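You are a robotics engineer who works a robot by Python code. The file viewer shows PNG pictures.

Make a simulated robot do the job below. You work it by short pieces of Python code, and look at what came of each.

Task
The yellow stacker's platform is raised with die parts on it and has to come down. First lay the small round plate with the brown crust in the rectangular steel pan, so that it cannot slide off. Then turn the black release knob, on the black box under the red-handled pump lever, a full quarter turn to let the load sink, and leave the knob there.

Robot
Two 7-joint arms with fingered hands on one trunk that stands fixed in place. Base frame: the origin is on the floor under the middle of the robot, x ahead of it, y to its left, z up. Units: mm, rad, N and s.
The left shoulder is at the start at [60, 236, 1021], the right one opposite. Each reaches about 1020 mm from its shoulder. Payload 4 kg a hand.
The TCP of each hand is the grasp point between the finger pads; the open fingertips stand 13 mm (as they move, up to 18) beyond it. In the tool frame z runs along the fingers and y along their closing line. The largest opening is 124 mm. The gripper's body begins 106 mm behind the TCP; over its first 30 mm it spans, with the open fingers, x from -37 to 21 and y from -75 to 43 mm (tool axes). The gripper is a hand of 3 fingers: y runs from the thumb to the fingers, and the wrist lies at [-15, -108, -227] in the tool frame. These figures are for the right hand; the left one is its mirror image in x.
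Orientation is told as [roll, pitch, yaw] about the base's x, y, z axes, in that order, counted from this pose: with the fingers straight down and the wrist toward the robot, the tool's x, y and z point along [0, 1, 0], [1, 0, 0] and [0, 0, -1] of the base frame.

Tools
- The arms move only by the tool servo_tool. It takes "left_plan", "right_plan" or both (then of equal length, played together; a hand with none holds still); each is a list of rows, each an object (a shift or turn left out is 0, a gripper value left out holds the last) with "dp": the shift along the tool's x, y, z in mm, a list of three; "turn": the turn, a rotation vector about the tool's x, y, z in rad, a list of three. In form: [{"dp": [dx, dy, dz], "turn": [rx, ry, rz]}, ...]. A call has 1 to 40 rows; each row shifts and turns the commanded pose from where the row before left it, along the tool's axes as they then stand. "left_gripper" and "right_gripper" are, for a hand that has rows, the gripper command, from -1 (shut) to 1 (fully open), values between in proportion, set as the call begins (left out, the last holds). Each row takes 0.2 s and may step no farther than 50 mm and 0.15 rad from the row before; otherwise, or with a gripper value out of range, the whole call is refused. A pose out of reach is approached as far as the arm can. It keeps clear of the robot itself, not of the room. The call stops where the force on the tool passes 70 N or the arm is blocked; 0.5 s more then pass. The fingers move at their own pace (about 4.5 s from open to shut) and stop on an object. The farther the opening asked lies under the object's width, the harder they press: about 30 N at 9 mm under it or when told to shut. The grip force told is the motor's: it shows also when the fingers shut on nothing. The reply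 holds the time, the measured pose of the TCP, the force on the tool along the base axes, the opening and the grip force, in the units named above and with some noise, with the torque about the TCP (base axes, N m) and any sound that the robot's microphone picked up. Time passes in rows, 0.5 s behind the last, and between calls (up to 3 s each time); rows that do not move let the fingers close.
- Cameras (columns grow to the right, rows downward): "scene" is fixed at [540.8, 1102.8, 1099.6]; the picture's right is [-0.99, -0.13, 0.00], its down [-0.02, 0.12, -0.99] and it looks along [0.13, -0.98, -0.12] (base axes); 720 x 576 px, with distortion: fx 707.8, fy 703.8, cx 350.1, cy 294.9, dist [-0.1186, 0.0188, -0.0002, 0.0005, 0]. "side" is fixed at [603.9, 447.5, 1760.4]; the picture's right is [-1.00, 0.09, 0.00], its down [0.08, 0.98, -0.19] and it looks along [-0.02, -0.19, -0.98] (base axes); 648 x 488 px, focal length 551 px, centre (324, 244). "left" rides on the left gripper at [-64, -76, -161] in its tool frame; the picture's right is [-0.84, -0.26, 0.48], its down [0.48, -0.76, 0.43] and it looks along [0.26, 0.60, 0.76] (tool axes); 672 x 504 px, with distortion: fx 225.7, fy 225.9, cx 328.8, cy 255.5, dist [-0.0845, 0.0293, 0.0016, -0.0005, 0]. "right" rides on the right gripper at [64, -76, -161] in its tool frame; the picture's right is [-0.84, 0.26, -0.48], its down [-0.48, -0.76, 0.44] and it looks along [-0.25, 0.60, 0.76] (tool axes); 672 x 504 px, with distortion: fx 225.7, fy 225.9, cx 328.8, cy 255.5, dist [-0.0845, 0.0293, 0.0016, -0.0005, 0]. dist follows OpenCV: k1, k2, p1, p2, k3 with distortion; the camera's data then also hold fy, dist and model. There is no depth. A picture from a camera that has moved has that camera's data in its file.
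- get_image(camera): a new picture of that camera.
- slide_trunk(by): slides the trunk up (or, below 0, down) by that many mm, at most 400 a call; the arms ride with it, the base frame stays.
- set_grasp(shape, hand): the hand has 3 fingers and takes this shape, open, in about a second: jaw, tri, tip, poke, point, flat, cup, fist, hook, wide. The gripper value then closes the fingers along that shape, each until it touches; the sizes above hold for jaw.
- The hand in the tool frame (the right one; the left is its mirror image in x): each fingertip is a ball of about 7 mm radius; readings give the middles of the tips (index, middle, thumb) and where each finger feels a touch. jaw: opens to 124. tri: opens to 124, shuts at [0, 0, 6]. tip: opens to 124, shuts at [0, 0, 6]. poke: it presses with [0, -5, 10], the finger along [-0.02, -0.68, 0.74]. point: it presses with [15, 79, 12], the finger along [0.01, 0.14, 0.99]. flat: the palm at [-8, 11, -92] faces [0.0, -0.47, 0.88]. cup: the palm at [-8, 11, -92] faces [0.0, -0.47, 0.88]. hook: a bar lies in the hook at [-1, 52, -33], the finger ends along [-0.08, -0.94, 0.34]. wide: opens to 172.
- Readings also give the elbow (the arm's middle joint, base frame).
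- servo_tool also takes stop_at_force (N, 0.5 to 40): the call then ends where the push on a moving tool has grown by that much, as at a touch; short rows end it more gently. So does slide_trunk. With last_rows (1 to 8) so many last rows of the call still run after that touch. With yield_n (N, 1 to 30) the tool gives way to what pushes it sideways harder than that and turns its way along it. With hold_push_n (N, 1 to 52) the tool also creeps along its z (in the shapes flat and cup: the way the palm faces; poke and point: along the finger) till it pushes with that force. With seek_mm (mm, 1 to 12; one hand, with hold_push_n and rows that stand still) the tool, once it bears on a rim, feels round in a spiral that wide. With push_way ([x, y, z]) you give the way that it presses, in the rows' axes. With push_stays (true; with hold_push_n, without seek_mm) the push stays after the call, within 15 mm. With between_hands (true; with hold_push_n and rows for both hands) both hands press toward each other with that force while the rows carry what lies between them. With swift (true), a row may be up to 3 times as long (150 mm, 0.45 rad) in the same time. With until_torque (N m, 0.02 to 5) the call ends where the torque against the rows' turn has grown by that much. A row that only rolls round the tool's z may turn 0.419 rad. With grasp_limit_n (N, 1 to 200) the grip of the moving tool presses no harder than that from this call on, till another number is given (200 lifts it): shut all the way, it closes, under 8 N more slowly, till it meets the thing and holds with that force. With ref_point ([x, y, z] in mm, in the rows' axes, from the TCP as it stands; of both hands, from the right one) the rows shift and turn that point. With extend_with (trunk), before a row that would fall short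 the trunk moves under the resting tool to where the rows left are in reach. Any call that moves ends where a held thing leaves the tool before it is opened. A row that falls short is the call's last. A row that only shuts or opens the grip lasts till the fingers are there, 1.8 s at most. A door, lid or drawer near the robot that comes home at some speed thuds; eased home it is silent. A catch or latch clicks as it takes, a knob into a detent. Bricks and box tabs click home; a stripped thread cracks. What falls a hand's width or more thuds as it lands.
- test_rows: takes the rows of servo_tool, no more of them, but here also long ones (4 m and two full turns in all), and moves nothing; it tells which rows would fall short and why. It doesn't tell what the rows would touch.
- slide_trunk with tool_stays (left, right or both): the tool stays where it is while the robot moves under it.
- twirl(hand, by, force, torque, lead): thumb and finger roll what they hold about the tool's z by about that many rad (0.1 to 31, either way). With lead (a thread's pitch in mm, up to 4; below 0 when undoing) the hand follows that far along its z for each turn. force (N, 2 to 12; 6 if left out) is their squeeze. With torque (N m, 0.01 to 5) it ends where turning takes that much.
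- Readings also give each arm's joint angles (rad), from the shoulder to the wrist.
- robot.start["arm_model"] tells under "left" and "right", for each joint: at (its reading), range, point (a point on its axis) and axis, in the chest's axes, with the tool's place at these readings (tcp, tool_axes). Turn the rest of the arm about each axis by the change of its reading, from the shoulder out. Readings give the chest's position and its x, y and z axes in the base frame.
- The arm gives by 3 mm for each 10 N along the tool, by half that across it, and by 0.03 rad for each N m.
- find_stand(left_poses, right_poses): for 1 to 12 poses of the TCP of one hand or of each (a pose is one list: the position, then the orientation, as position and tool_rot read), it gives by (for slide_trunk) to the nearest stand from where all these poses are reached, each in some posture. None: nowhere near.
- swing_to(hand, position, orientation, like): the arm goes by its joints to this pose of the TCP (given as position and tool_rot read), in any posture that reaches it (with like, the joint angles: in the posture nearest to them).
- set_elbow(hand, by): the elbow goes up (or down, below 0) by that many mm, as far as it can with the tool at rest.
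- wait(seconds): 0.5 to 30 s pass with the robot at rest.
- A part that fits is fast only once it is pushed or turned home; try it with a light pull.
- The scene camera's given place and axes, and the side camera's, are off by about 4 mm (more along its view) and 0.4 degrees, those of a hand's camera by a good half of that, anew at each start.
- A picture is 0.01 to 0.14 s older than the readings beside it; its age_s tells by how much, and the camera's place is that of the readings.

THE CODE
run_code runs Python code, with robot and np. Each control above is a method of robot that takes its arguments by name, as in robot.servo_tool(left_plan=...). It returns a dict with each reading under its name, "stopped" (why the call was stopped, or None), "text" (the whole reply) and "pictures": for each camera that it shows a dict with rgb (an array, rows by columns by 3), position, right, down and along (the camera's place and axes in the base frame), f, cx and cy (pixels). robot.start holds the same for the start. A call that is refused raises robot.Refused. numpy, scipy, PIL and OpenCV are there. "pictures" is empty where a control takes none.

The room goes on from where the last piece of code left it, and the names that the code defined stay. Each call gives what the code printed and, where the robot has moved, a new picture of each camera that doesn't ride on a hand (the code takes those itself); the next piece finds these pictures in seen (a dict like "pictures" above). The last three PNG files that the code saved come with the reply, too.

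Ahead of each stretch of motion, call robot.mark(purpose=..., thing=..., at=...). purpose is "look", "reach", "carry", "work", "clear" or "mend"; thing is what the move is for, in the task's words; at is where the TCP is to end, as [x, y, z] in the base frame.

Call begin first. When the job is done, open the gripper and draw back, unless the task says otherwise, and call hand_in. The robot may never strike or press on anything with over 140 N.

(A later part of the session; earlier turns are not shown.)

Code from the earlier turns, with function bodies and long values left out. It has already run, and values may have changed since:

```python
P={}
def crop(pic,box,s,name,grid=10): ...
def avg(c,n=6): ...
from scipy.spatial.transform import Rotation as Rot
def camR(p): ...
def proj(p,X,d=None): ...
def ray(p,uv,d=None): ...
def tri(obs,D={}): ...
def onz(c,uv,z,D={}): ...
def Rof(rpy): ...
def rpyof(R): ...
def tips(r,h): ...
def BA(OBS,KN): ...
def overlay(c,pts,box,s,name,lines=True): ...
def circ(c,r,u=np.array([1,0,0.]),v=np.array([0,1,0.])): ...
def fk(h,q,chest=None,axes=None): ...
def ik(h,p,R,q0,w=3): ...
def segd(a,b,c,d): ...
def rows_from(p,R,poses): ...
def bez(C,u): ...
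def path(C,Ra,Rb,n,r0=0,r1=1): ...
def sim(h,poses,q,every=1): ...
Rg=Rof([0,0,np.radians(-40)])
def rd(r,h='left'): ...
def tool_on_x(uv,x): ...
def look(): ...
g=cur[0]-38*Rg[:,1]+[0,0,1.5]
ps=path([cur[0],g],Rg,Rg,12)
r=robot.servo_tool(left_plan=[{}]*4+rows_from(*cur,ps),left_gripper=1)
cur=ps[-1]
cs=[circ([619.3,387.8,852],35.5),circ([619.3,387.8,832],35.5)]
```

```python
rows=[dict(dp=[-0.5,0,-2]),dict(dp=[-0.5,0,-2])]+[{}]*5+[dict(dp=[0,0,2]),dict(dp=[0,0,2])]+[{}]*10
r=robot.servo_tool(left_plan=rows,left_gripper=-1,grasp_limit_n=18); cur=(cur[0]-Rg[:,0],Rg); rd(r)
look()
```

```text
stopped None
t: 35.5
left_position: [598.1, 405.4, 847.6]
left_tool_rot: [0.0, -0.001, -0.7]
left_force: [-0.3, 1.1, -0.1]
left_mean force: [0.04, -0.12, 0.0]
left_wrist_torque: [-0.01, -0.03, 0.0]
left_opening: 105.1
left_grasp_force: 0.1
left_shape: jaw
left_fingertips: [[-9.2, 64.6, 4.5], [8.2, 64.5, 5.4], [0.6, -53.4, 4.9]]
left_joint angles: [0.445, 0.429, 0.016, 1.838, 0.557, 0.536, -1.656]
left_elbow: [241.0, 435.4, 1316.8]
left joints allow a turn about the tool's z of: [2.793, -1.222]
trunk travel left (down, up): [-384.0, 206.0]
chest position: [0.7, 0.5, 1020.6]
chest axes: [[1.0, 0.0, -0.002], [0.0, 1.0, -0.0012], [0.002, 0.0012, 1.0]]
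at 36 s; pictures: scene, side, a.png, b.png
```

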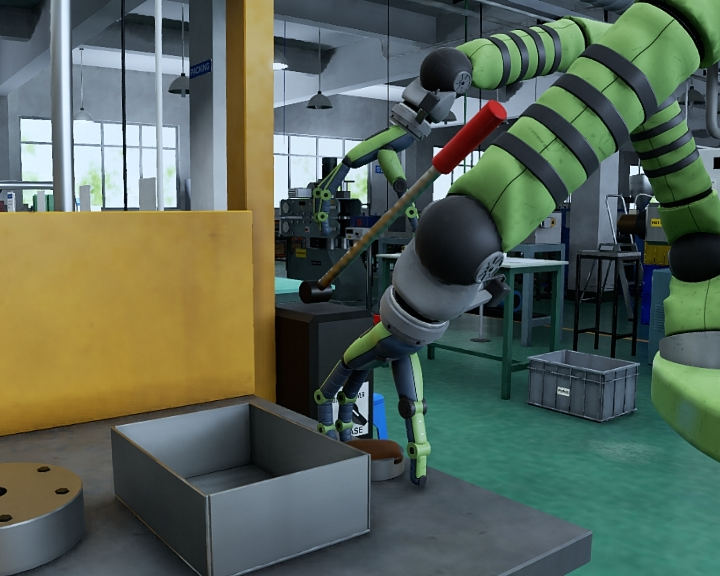

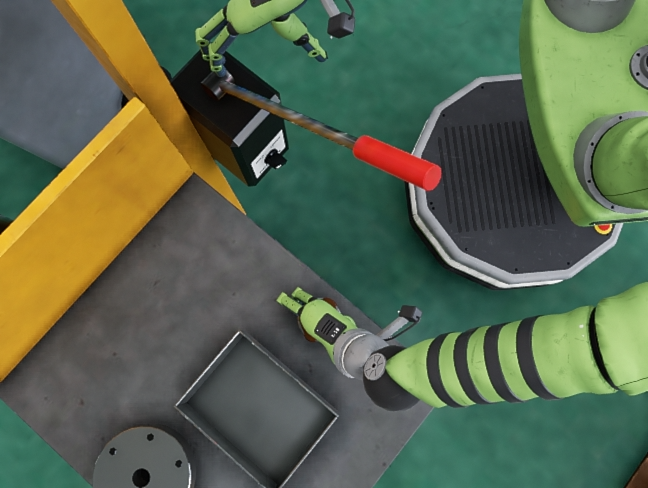

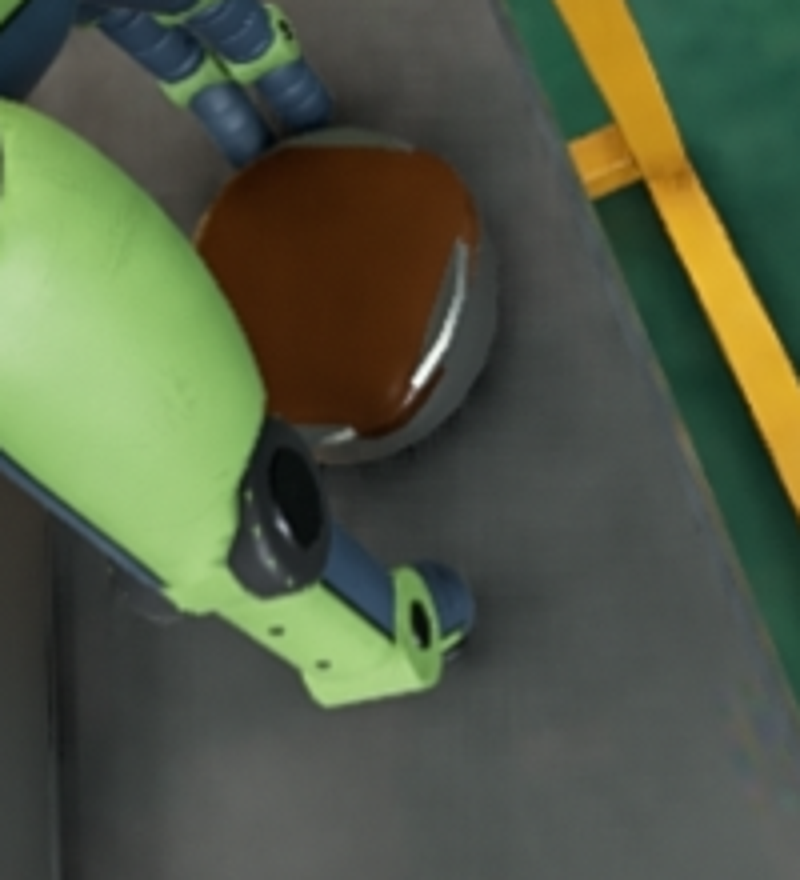

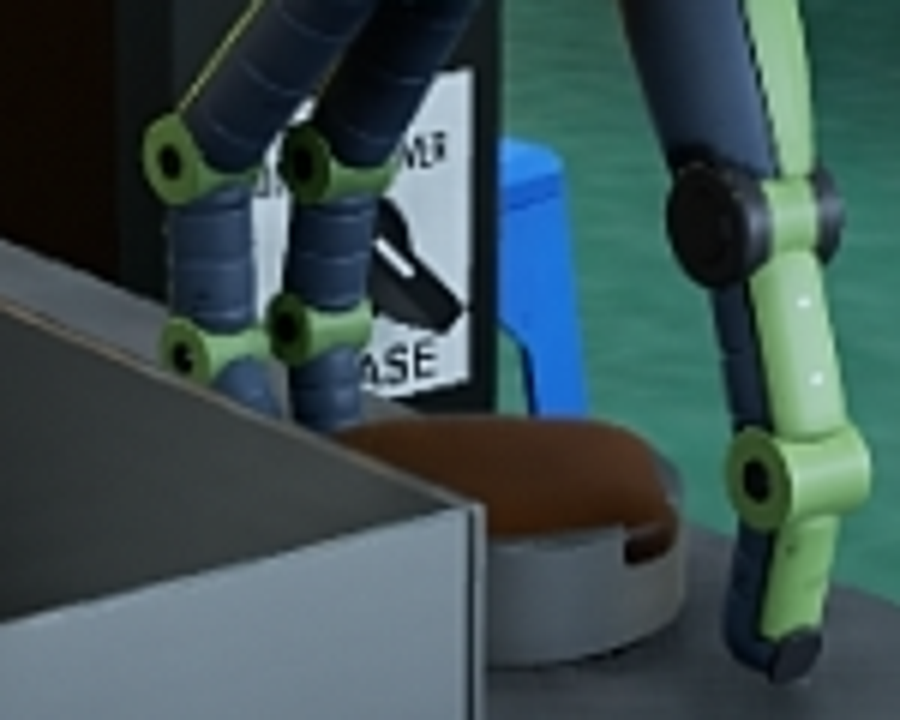

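```python
look()
c=np.array([611.5,393.3])
cs=[circ([*c,852],35.5),circ([*c,832],35.5)]
overlay('left_2',cs+list(tips(r,'left')),(270,220,410,400),5,'a.png')
overlay('scene_2',cs+list(tips(r,'left')),(320,410,440,500),8,'b.png')
print(Rof(r['left_tool_rot']).T@(np.array([*c,842])-r['left_position']))
```

```text
[-0.62 18.04  5.62]
at 38 s; pictures: a.png, b.png
```

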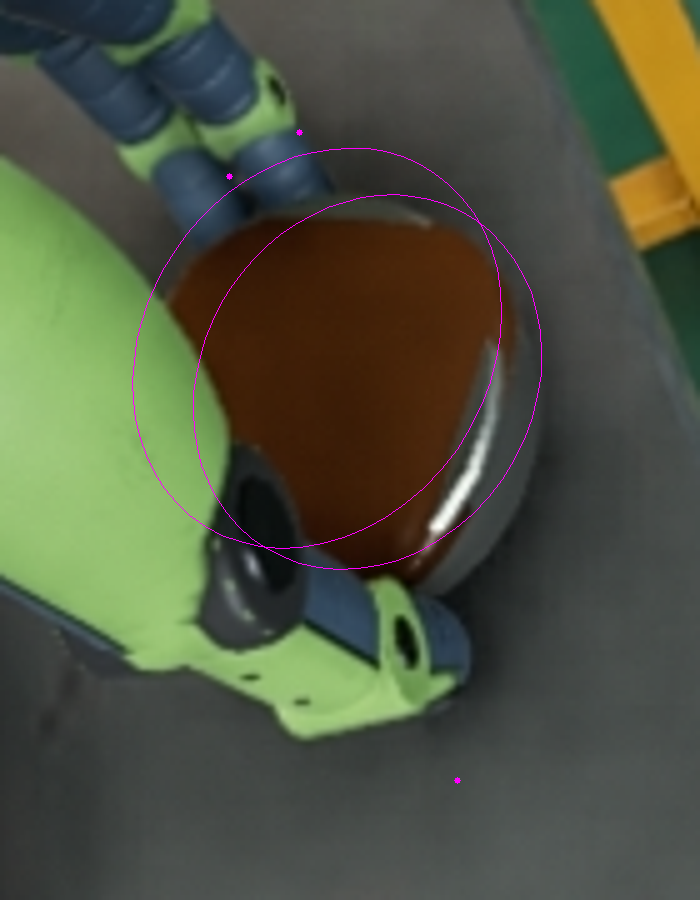

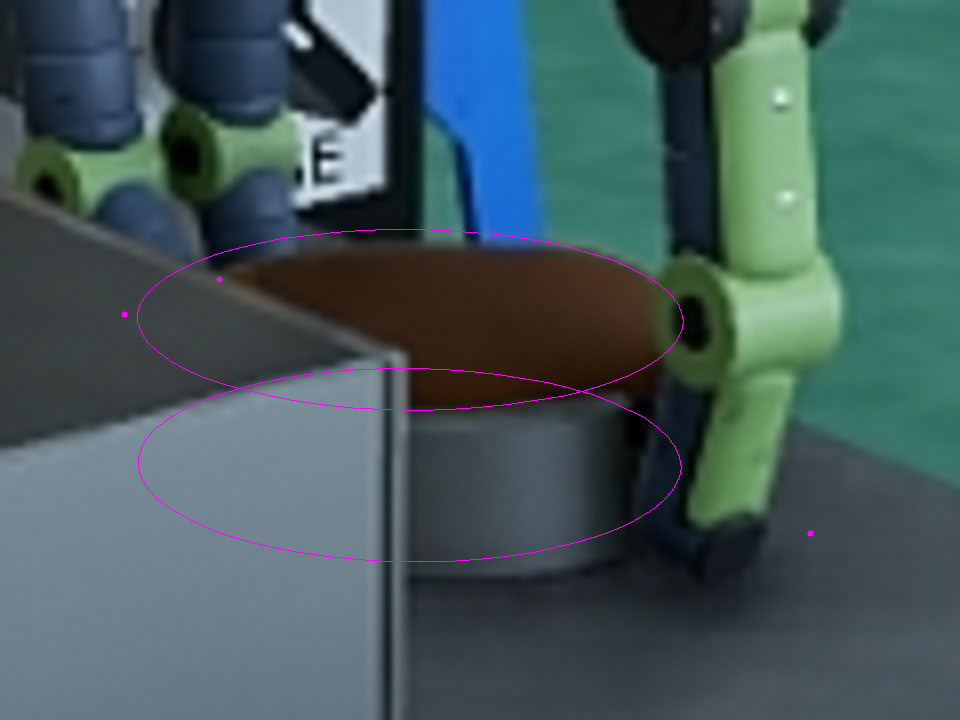

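```python
r=robot.wait(seconds=0.5); rd(r); look()
```

```text
stopped None
t: 38.3
left_position: [598.1, 403.7, 847.4]
left_tool_rot: [0.0, 0.0, -0.699]
left_force: [0.8, -0.3, 1.0]
left_mean force: [-0.46, -0.09, 1.19]
left_wrist_torque: [0.07, 0.1, 0.0]
left_opening: 73.7
left_grasp_force: 18.3
left_shape: jaw
left_fingertips: [[-7.9, 48.7, 4.8], [9.1, 48.0, 5.3], [0.3, -37.4, 6.7]]
left_touch: [[-6.8, 43.4, 4.8], [9.3, 42.9, 4.8], [-0.6, -26.5, -3.0]]
left_joint angles: [0.442, 0.428, 0.012, 1.836, 0.553, 0.538, -1.651]
left_elbow: [241.2, 431.9, 1318.3]
trunk travel left (down, up): [-384.0, 206.0]
chest position: [0.6, 0.5, 1020.6]
chest axes: [[1.0, 0.0001, -0.0019], [-0.0001, 1.0, -0.0011], [0.0019, 0.0011, 1.0]]
at 38 s; pictures: scene, side, a.png, b.png
```

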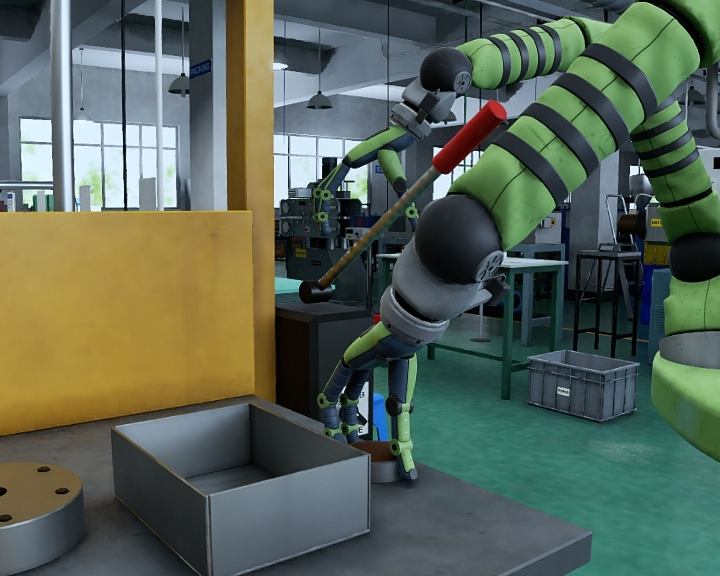

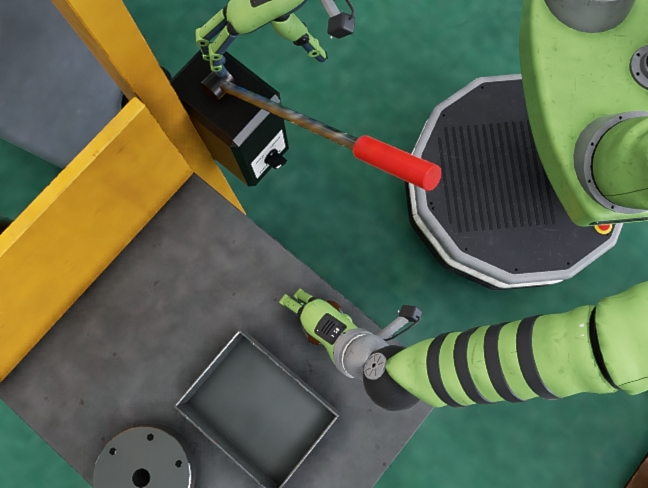

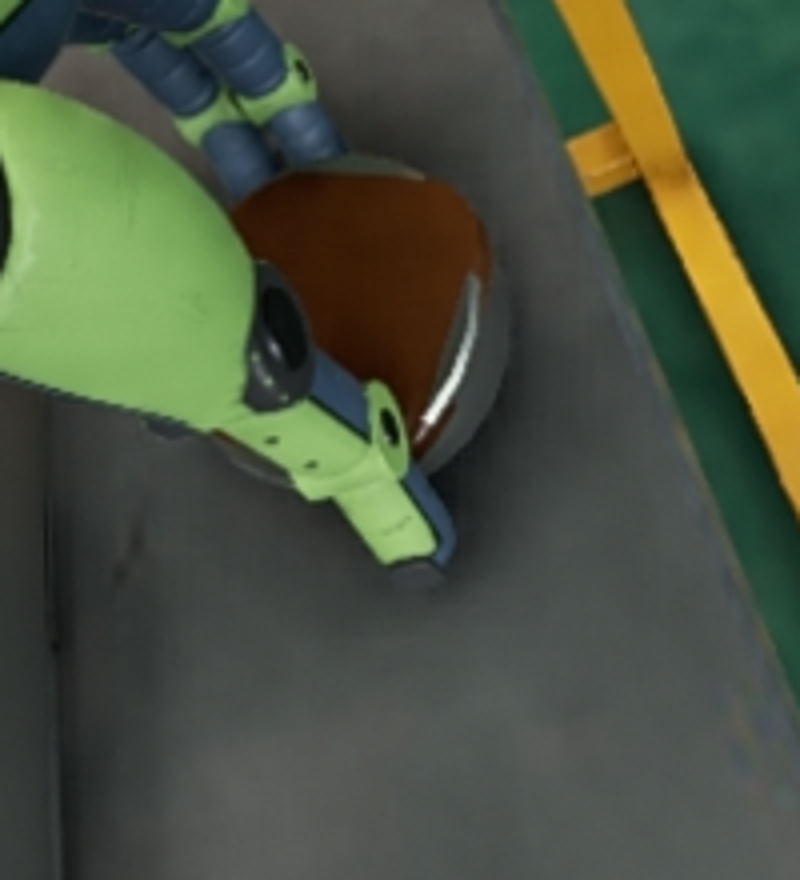

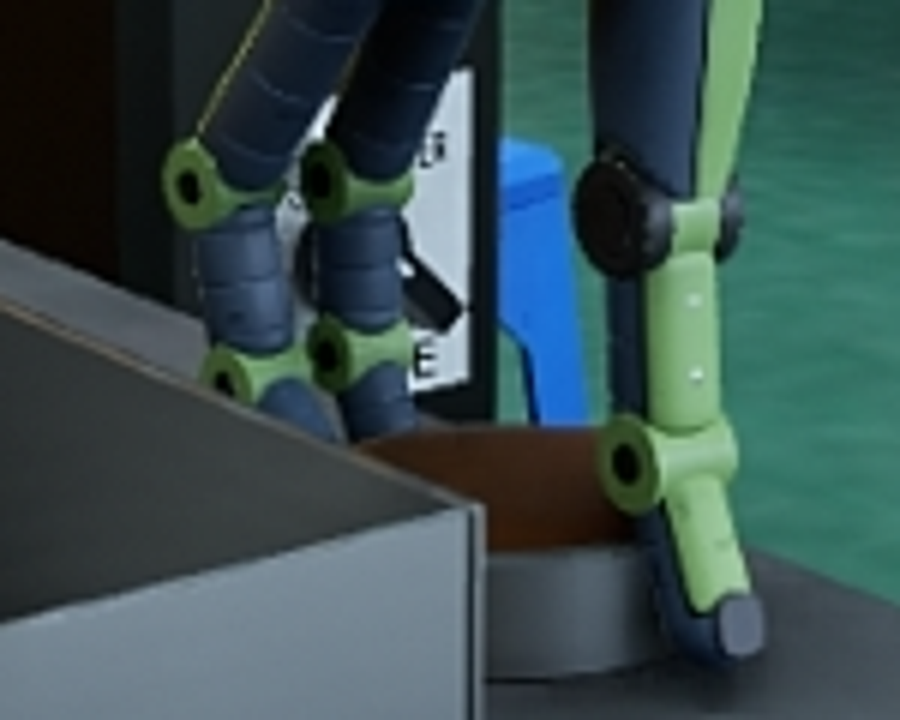

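```python
print(cur[0])
g=cur[0]-21.5*Rg[:,1]+[0,0,-0.7]
robot.mark(purpose='mend',thing='small round plate with the brown crust',at=g.round().tolist())
ps=path([cur[0],g],Rg,Rg,10)
r=robot.servo_tool(left_plan=[{}]*4+rows_from(*cur,ps),left_gripper=1); cur=ps[-1]; rd(r)
look()
```

```text
[598.34 406.17 848.  ]
stopped None
t: 42.9
left_position: [582.4, 419.1, 845.7]
left_tool_rot: [-0.002, -0.001, -0.7]
left_force: [1.0, -0.9, 0.0]
left_wrist_torque: [-0.03, -0.03, 0.0]
left_opening: 123.9
left_grasp_force: 0.0
left_shape: jaw
left_fingertips: [[-9.4, 70.5, 5.1], [9.3, 69.9, 5.3], [0.2, -69.2, 2.1]]
left_touch: [[-7.0, 63.2, 5.0], [7.7, 64.2, 4.8], -]
left_joint angles: [0.492, 0.405, 0.023, 1.862, 0.571, 0.55, -1.703]
left_elbow: [233.7, 441.5, 1319.2]
left joints allow a turn about the tool's z of: [2.793, -6.283]
trunk travel left (down, up): [-384.0, 206.0]
chest position: [0.8, 0.5, 1020.6]
chest axes: [[1.0, -0.0001, -0.0021], [0.0001, 1.0, -0.0012], [0.0021, 0.0012, 1.0]]
at 43 s; pictures: scene, side, a.png, b.png
```

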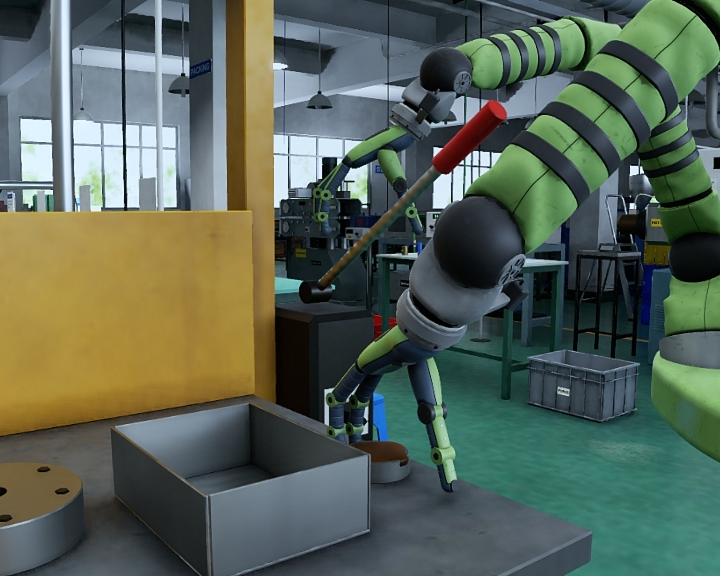

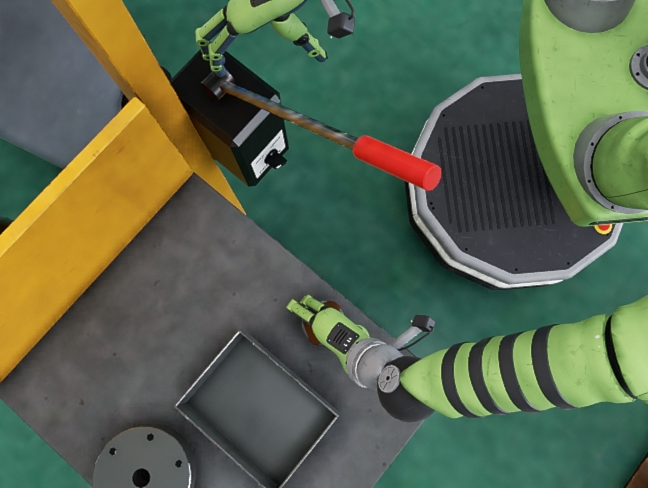

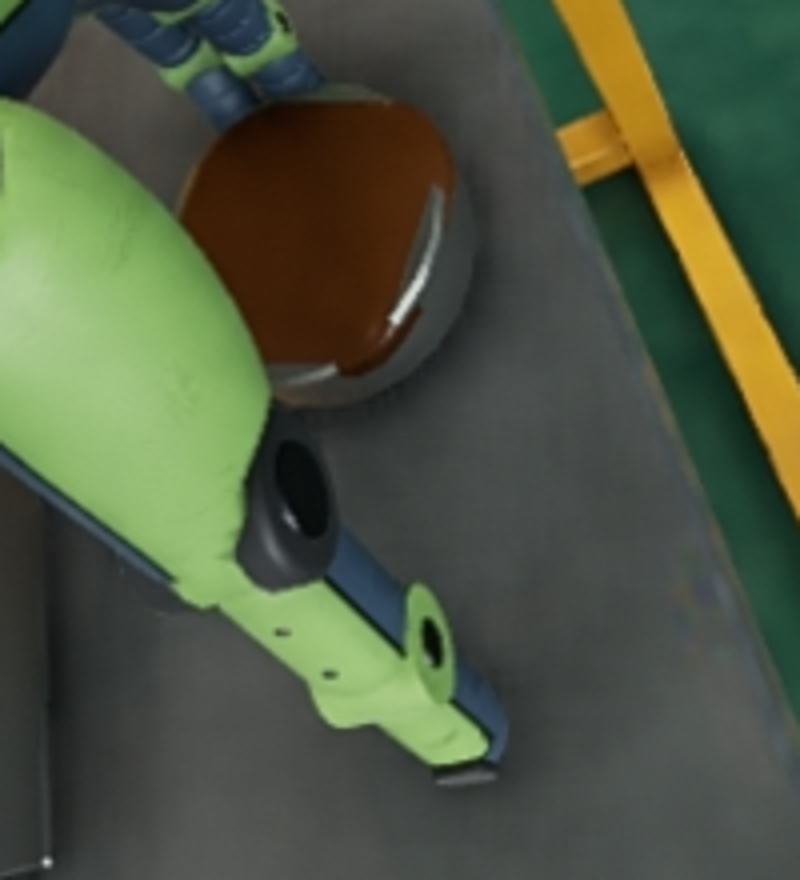

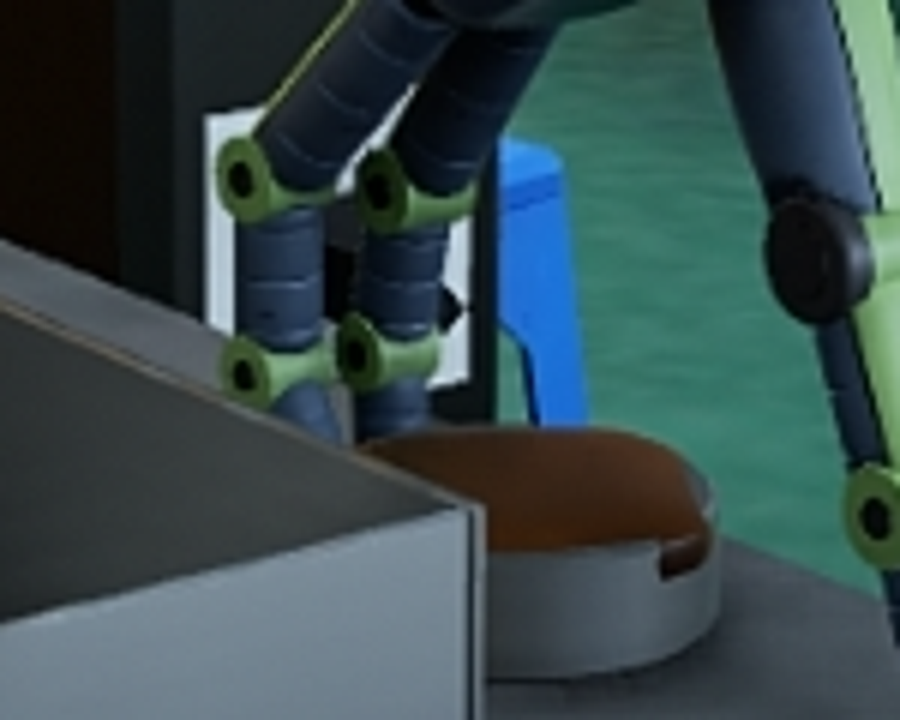

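```python
def brief(r,h='left'): print(r['t'],r['stopped'],r[h+'_position'],'F',r[h+'_force'],r.get(h+'_mean force'),'T',r[h+'_wrist_torque'],'op',r[h+'_opening'],r[h+'_grasp_force'],r[h+'_fingertips'],r.get(h+'_touch'))
r=robot.servo_tool(left_plan=[{}],left_gripper=-1,grasp_limit_n=7); brief(r)
for i in range(6):
    if r['left_grasp_force']>5 and r['left_opening']<82: break
    r=robot.wait(seconds=0.7); brief(r)
look()
```

```text
48.1 None [582.3, 419.1, 845.7] F [1.6, -0.4, 0.0] [1.14, -1.12, 0.0] T [0.0, -0.04, -0.03] op 105.0 7.3 [[-7.9, 62.8, 6.2], [8.9, 63.4, 5.1], [-0.3, -43.8, 7.2]] [[-5.6, 55.3, 6.0], None, None]
48.9 None [582.3, 419.1, 845.7] F [1.0, -1.7, 0.5] [1.32, -1.17, 0.33] T [0.01, -0.02, 0.04] op 105.0 6.9 [[-7.9, 62.8, 6.2], [8.9, 63.4, 5.1], [-0.3, -43.8, 7.2]] [[-5.6, 55.9, 6.5], None, None]
49.8 None [582.3, 419.1, 845.7] F [0.4, -0.4, 1.3] [1.36, -1.1, 0.08] T [0.03, 0.0, -0.01] op 105.0 6.8 [[-7.9, 62.8, 6.2], [8.9, 63.4, 5.1], [-0.3, -43.8, 7.2]] [[-5.9, 55.7, 5.4], None, None]
50.6 None [582.3, 419.1, 845.7] F [1.2, -0.7, 0.0] [1.28, -1.3, 0.15] T [0.01, 0.01, 0.0] op 105.0 6.9 [[-7.9, 62.8, 6.2], [8.9, 63.4, 5.1], [-0.3, -43.8, 7.2]] [[-6.4, 55.7, 6.2], None, None]
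51.4 None [582.3, 419.1, 845.7] F [1.5, -0.5, 0.0] [1.21, -0.85, 0.22] T [0.0, -0.02, 0.02] op 105.0 7.6 [[-7.9, 62.8, 6.2], [8.9, 63.4, 5.1], [-0.3, -43.8, 7.2]] [[-6.2, 56.2, 7.1], None, None]
52.2 None [582.3, 419.1, 845.7] F [1.8, -1.6, 0.3] [0.98, -0.89, -0.18] T [-0.03, -0.01, 0.0] op 105.0 7.1 [[-7.9, 62.8, 6.2], [8.9, 63.4, 5.1], [-0.3, -43.8, 7.2]] [[-6.1, 55.6, 6.1], None, None]
53.0 None [582.3, 419.1, 845.7] F [0.2, -1.4, 0.1] [1.18, -1.35, -0.18] T [-0.02, 0.0, 0.02] op 105.0 7.2 [[-7.9, 62.8, 6.2], [8.9, 63.4, 5.1], [-0.3, -43.8, 7.2]] [[-6.0, 56.4, 6.0], None, None]
at 54 s; pictures: scene, side, a.png, b.png
```

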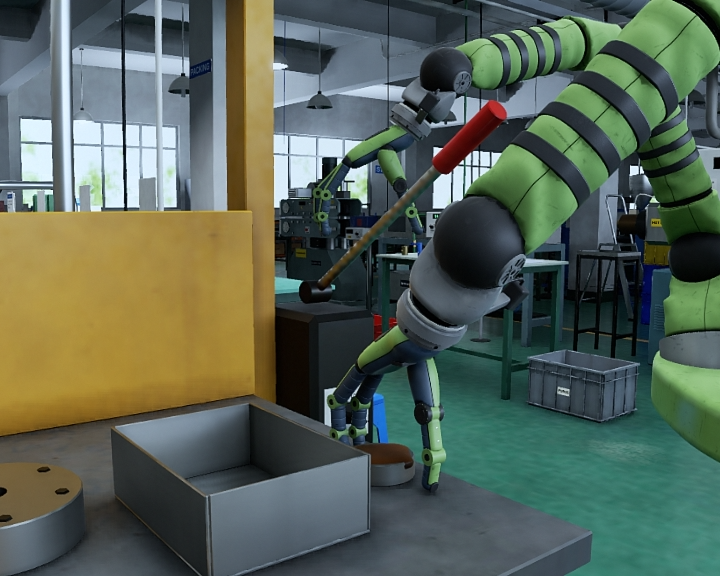

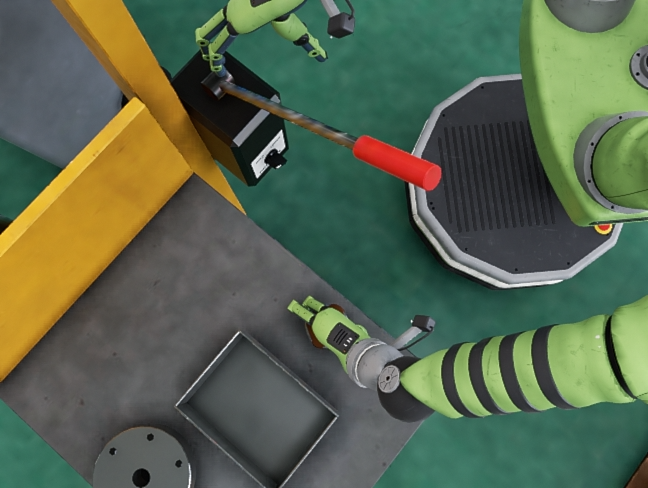

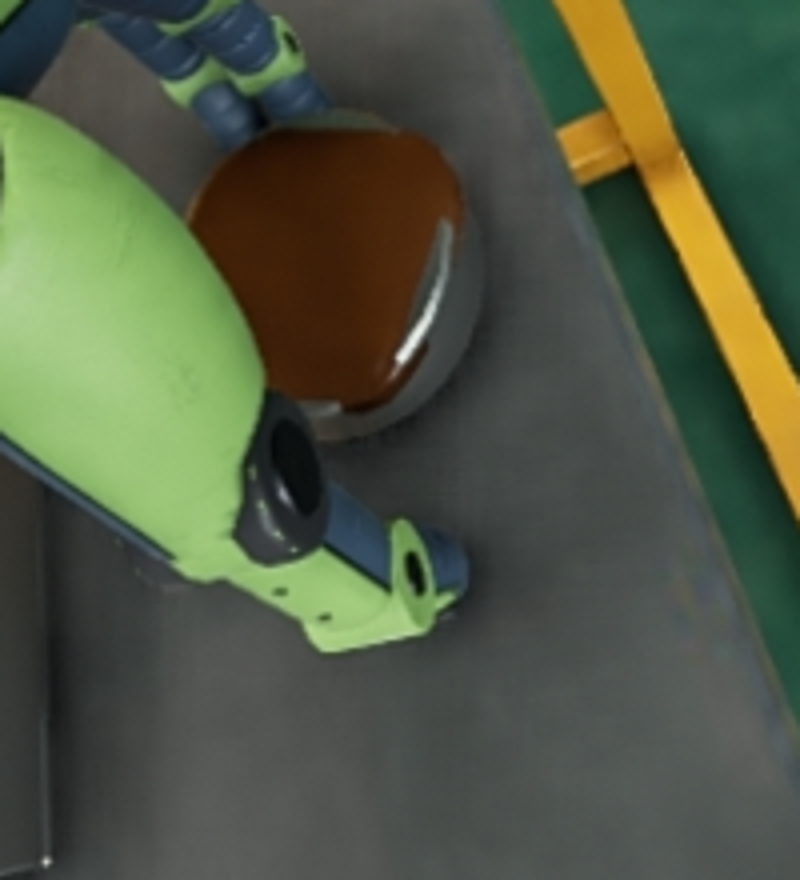

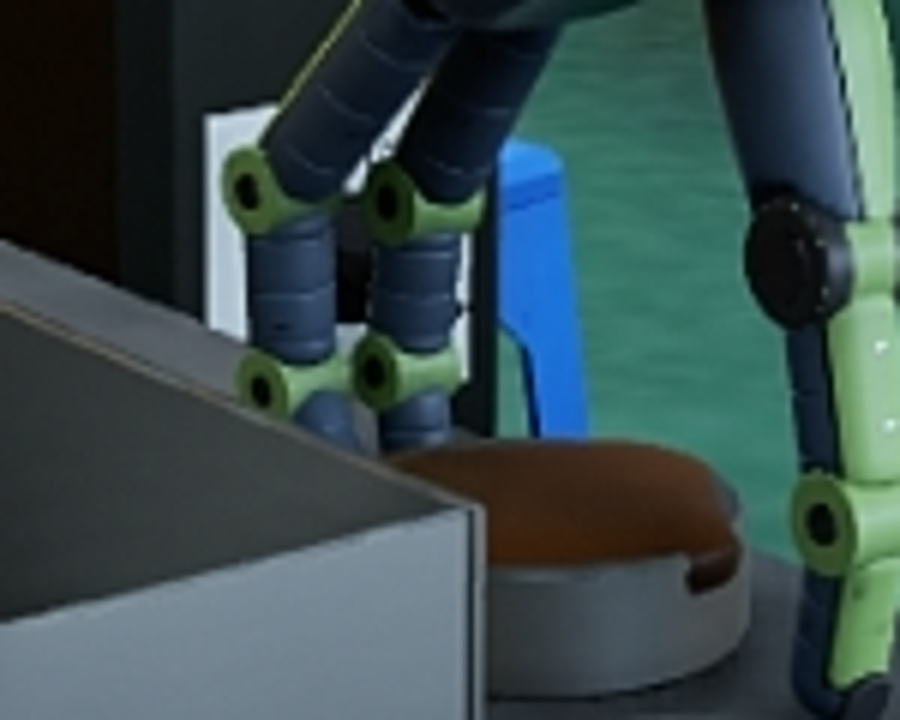

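```python
def look():
    P['left_2']=avg('left',2);P['scene_2']=avg('scene',2)
    crop(P['left_2'],(250,220,450,440),4,'a.png',0);crop(P['scene_2'],(310,380,460,500),6,'b.png',0)
r=robot.servo_tool(left_plan=[{}],left_gripper=-1,grasp_limit_n=9); brief(r)
look()
```

```text
56.4 None [582.2, 419.2, 845.5] F [0.6, -1.0, 0.7] [1.37, -1.33, -0.15] T [-0.02, 0.01, -0.04] op 103.4 9.1 [[-8.5, 60.3, 5.7], [9.0, 63.3, 4.8], [-0.4, -41.3, 7.2]] [[-6.2, 54.4, 6.1], None, None]
at 57 s; pictures: scene, side, a.png, b.png
```

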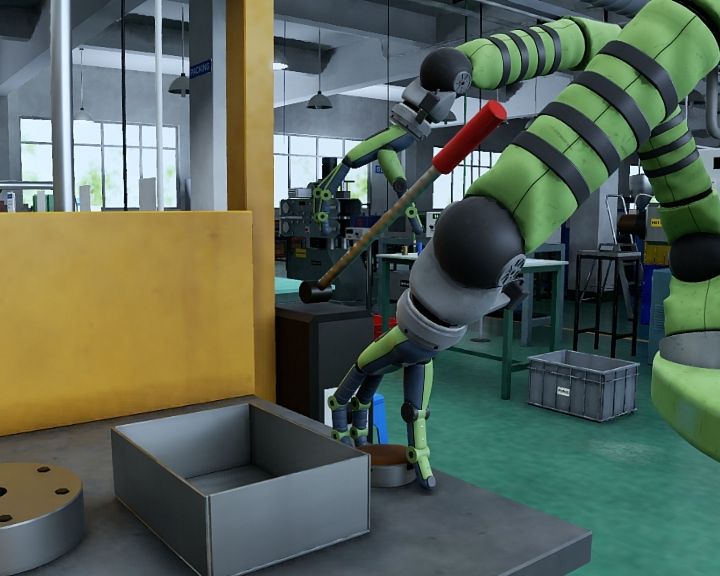

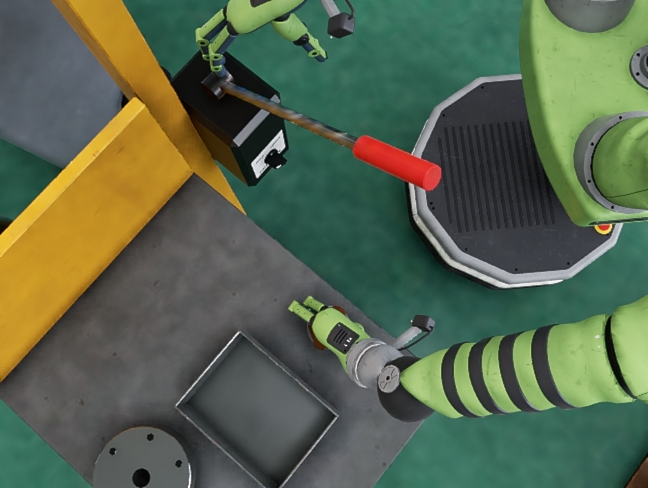

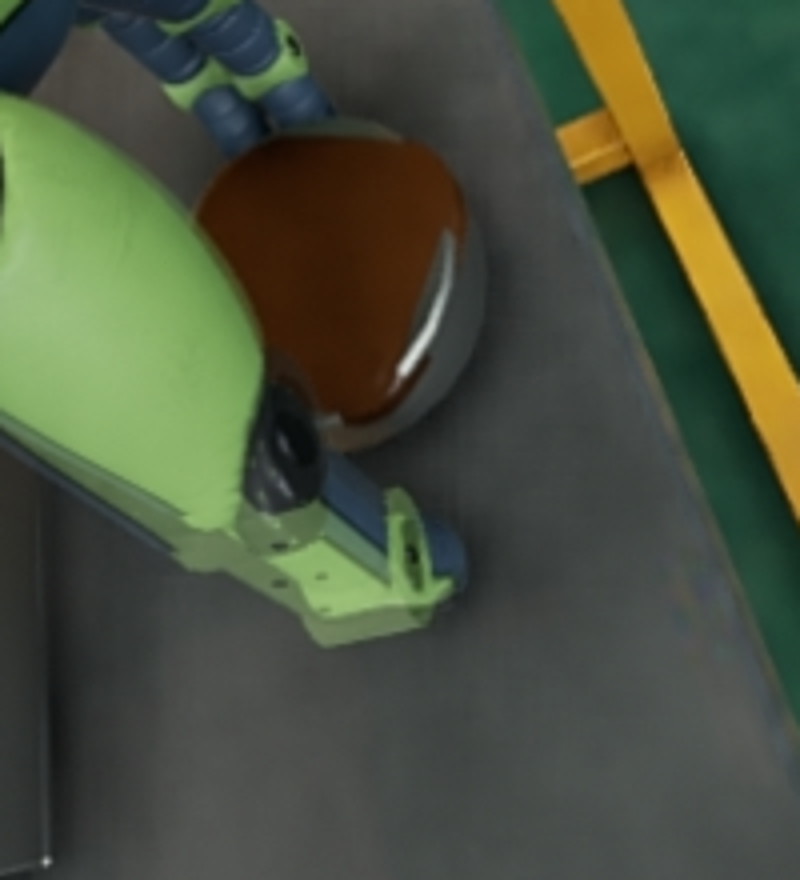

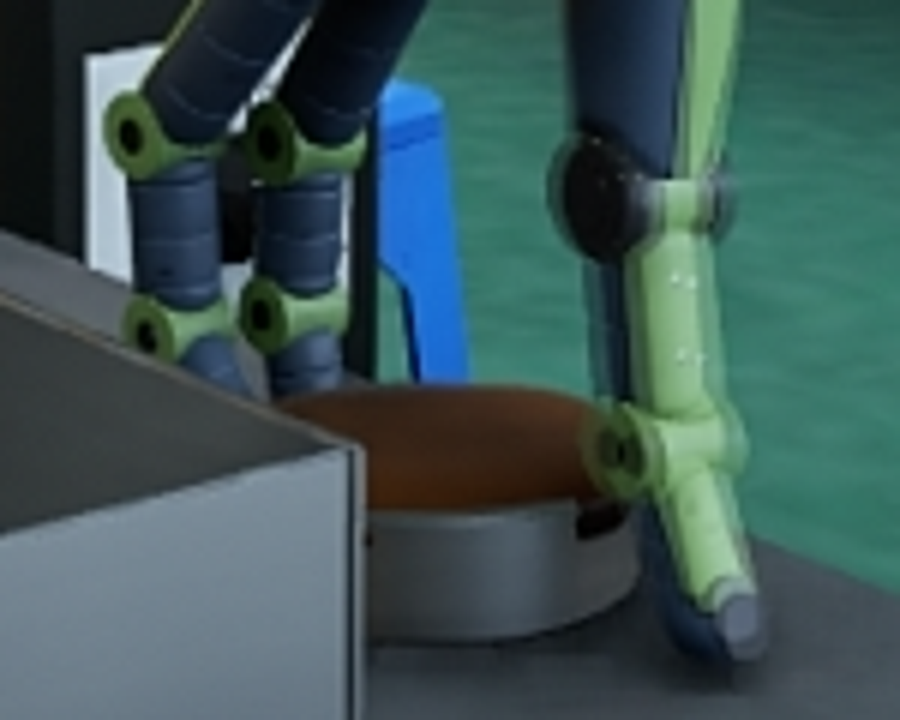

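```python
r=robot.wait(seconds=0.5); brief(r)
look()
```

```text
57.8 None [582.4, 419.0, 845.7] F [1.3, -1.2, -0.5] [0.63, -1.5, -0.34] T [0.07, 0.01, 0.01] op 75.8 8.8 [[-8.5, 51.2, 5.1], [9.9, 53.1, 5.9], [-0.2, -35.1, 7.4]] [[-5.9, 46.3, 5.3], [8.0, 47.1, 5.1], [-1.5, -22.2, -4.7]]
at 58 s; pictures: scene, side, a.png, b.png
```

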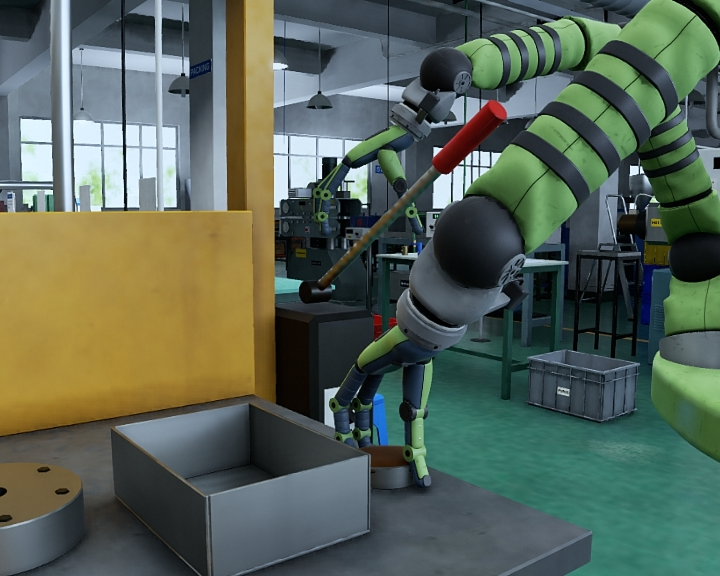

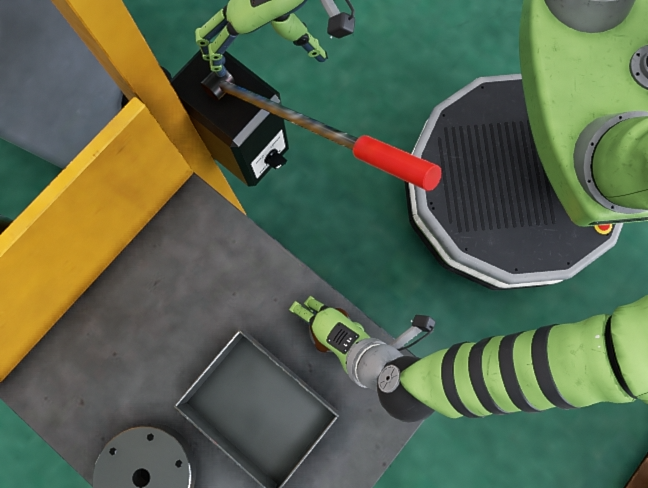

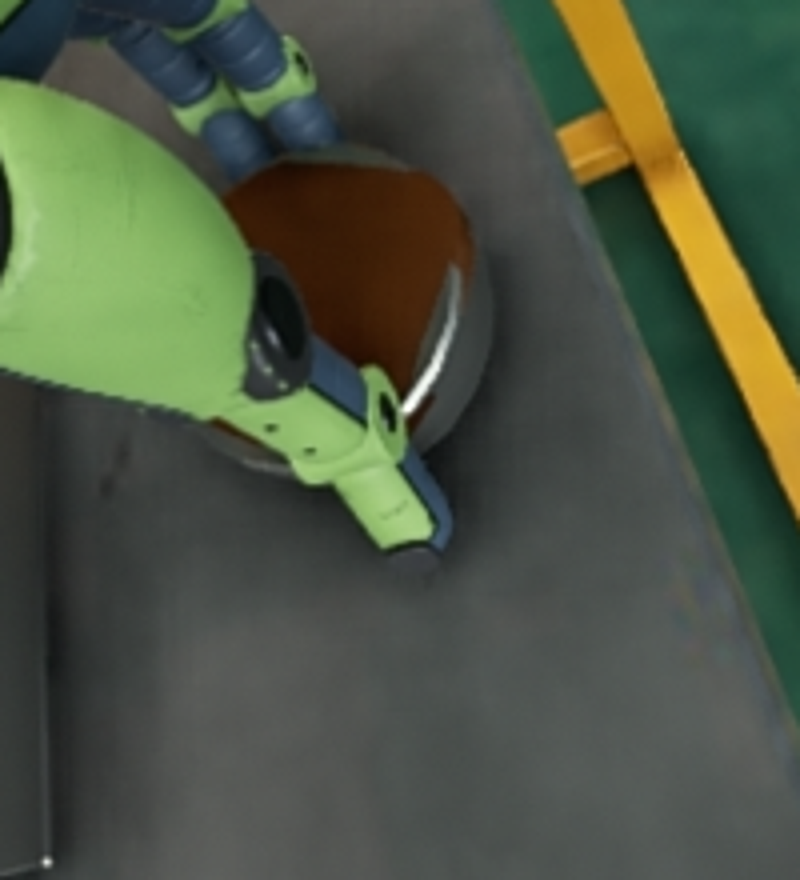

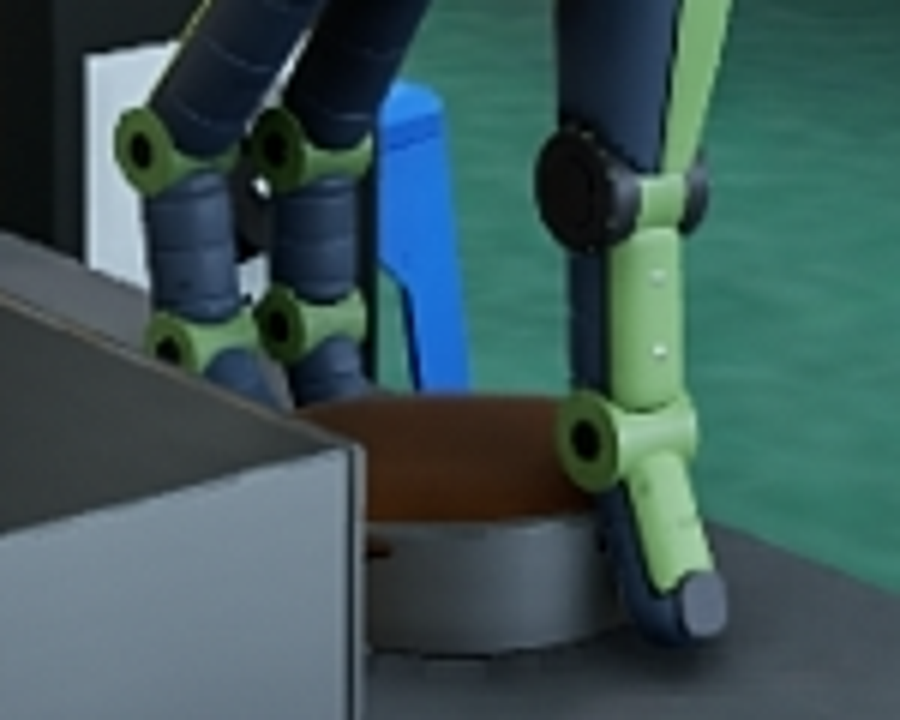

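```python
r=robot.servo_tool(left_plan=[{}]*4,left_gripper=-1,grasp_limit_n=200); brief(r)
t=r.get('left_touch')
if t and all(x is not None for x in t) and t[2][2]<-2.5:
    robot.mark(purpose='carry',thing='small round plate with the brown crust',at=[712,532,850])
    ps=[(cur[0]+[0,0,k],Rg) for k in (1,2,3,4,5)]
    r=robot.servo_tool(left_plan=rows_from(*cur,ps)+[{}]*2); cur=ps[-1]; brief(r)
look()
```

```text
58.8 None [581.9, 419.5, 847.7] F [-1.5, -0.9, 1.7] [-0.23, -0.96, 0.75] T [0.0, 0.02, -0.02] op 68.9 30.6 [[-9.2, 50.3, 5.3], [8.3, 52.3, 5.3], [0.1, -33.4, 7.9]] [[-7.0, 45.3, 4.8], [7.4, 47.8, 5.3], [-0.8, -21.5, -4.9]]
60.3 None [581.2, 418.4, 850.3] F [-1.0, 0.1, -3.2] [-0.07, -0.22, -3.59] T [0.04, 0.1, -0.01] op 71.0 30.1 [[-8.2, 48.5, 5.1], [8.3, 52.3, 5.3], [-0.6, -30.7, 8.5]] [[-6.8, 46.0, 4.3], [9.5, 46.7, 4.7], [-0.8, -22.1, -0.8]]
at 60 s; pictures: scene, side, a.png, b.png
```

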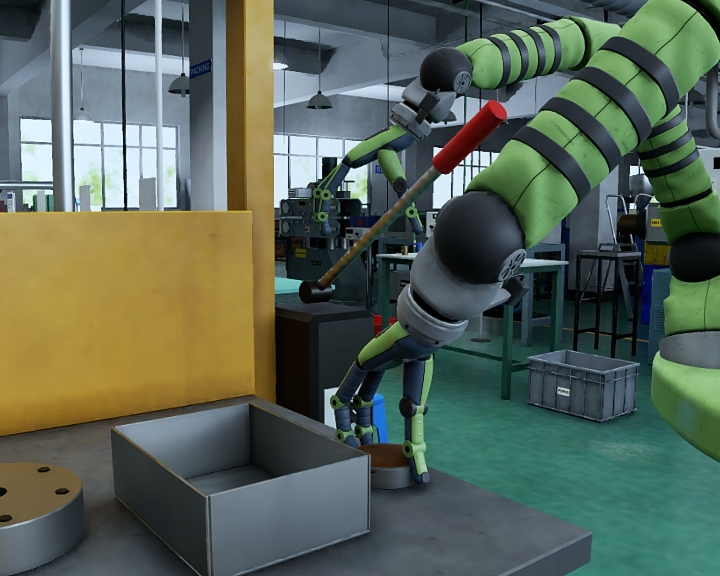

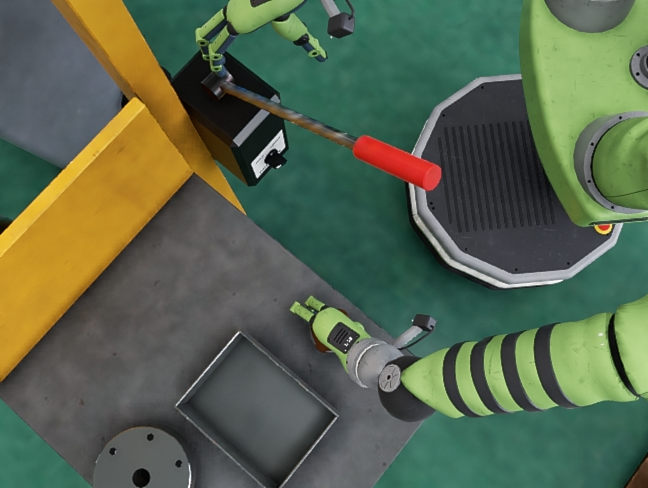

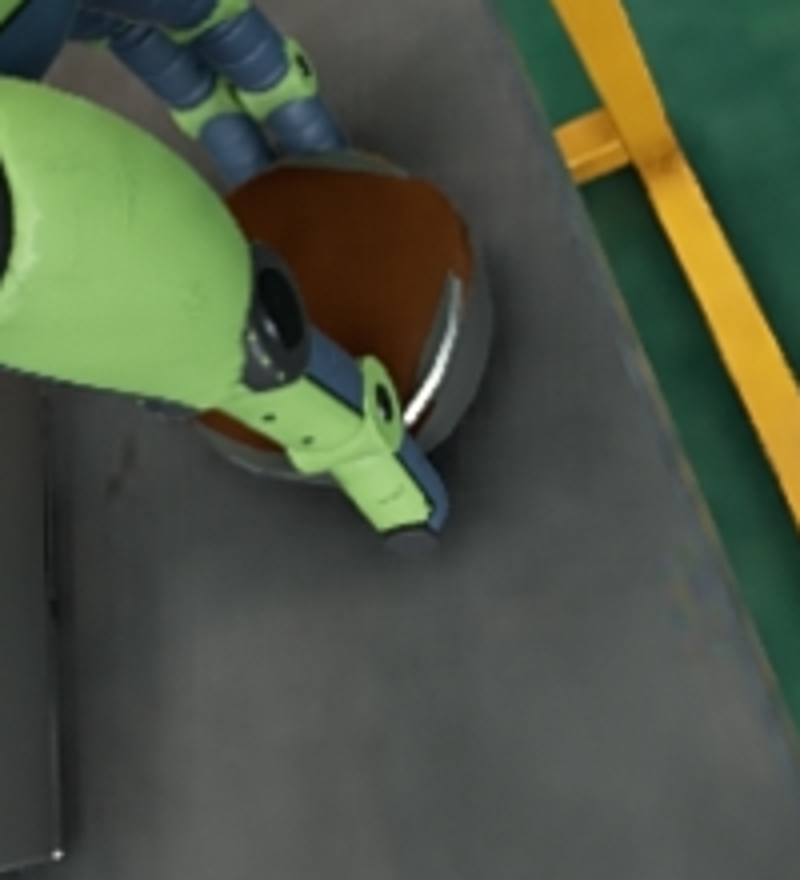

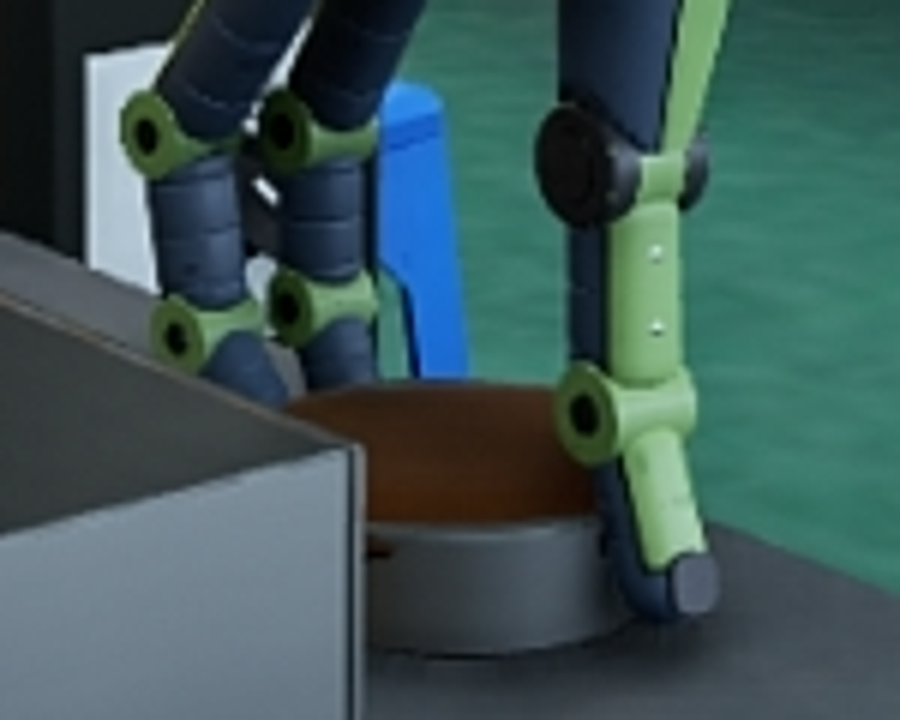

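```python
base=cur[0]-[0,0,5]
g=base-17.5*Rg[:,1]
Rp=Rg@Rot.from_rotvec([np.radians(2.5),0,0]).as_matrix()
piv=np.array([0,69,5.]); gp=g+Rg@piv-Rp@piv
print(g,gp,gp+Rp@np.array([0,-50,11]))
robot.mark(purpose='mend',thing='small round plate with the brown crust',at=gp.round().tolist())
ps=[(base+[0,0,2],Rg),(base,Rg),(base,Rg),(base,Rg)]+path([base,gp],Rg,Rp,10)
r=robot.servo_tool(left_plan=rows_from(*cur,ps),left_gripper=1); cur=ps[-1]; brief(r)
look()
```

```text
[568.47 431.24 847.3 ] [568.68 431.06 850.3 ] [530.05 463.48 841.5 ]
63.7 None [569.1, 430.4, 849.9] F [1.0, -1.5, 0.0] None T [0.01, -0.01, -0.02] op 116.4 0.0 [[-8.1, 68.4, 5.1], [9.3, 70.0, 4.1], [0.1, -68.4, 2.4]] [[-6.0, 62.8, 4.9], [8.6, 63.8, 5.2], None]
at 64 s; pictures: scene, side, a.png, b.png
```

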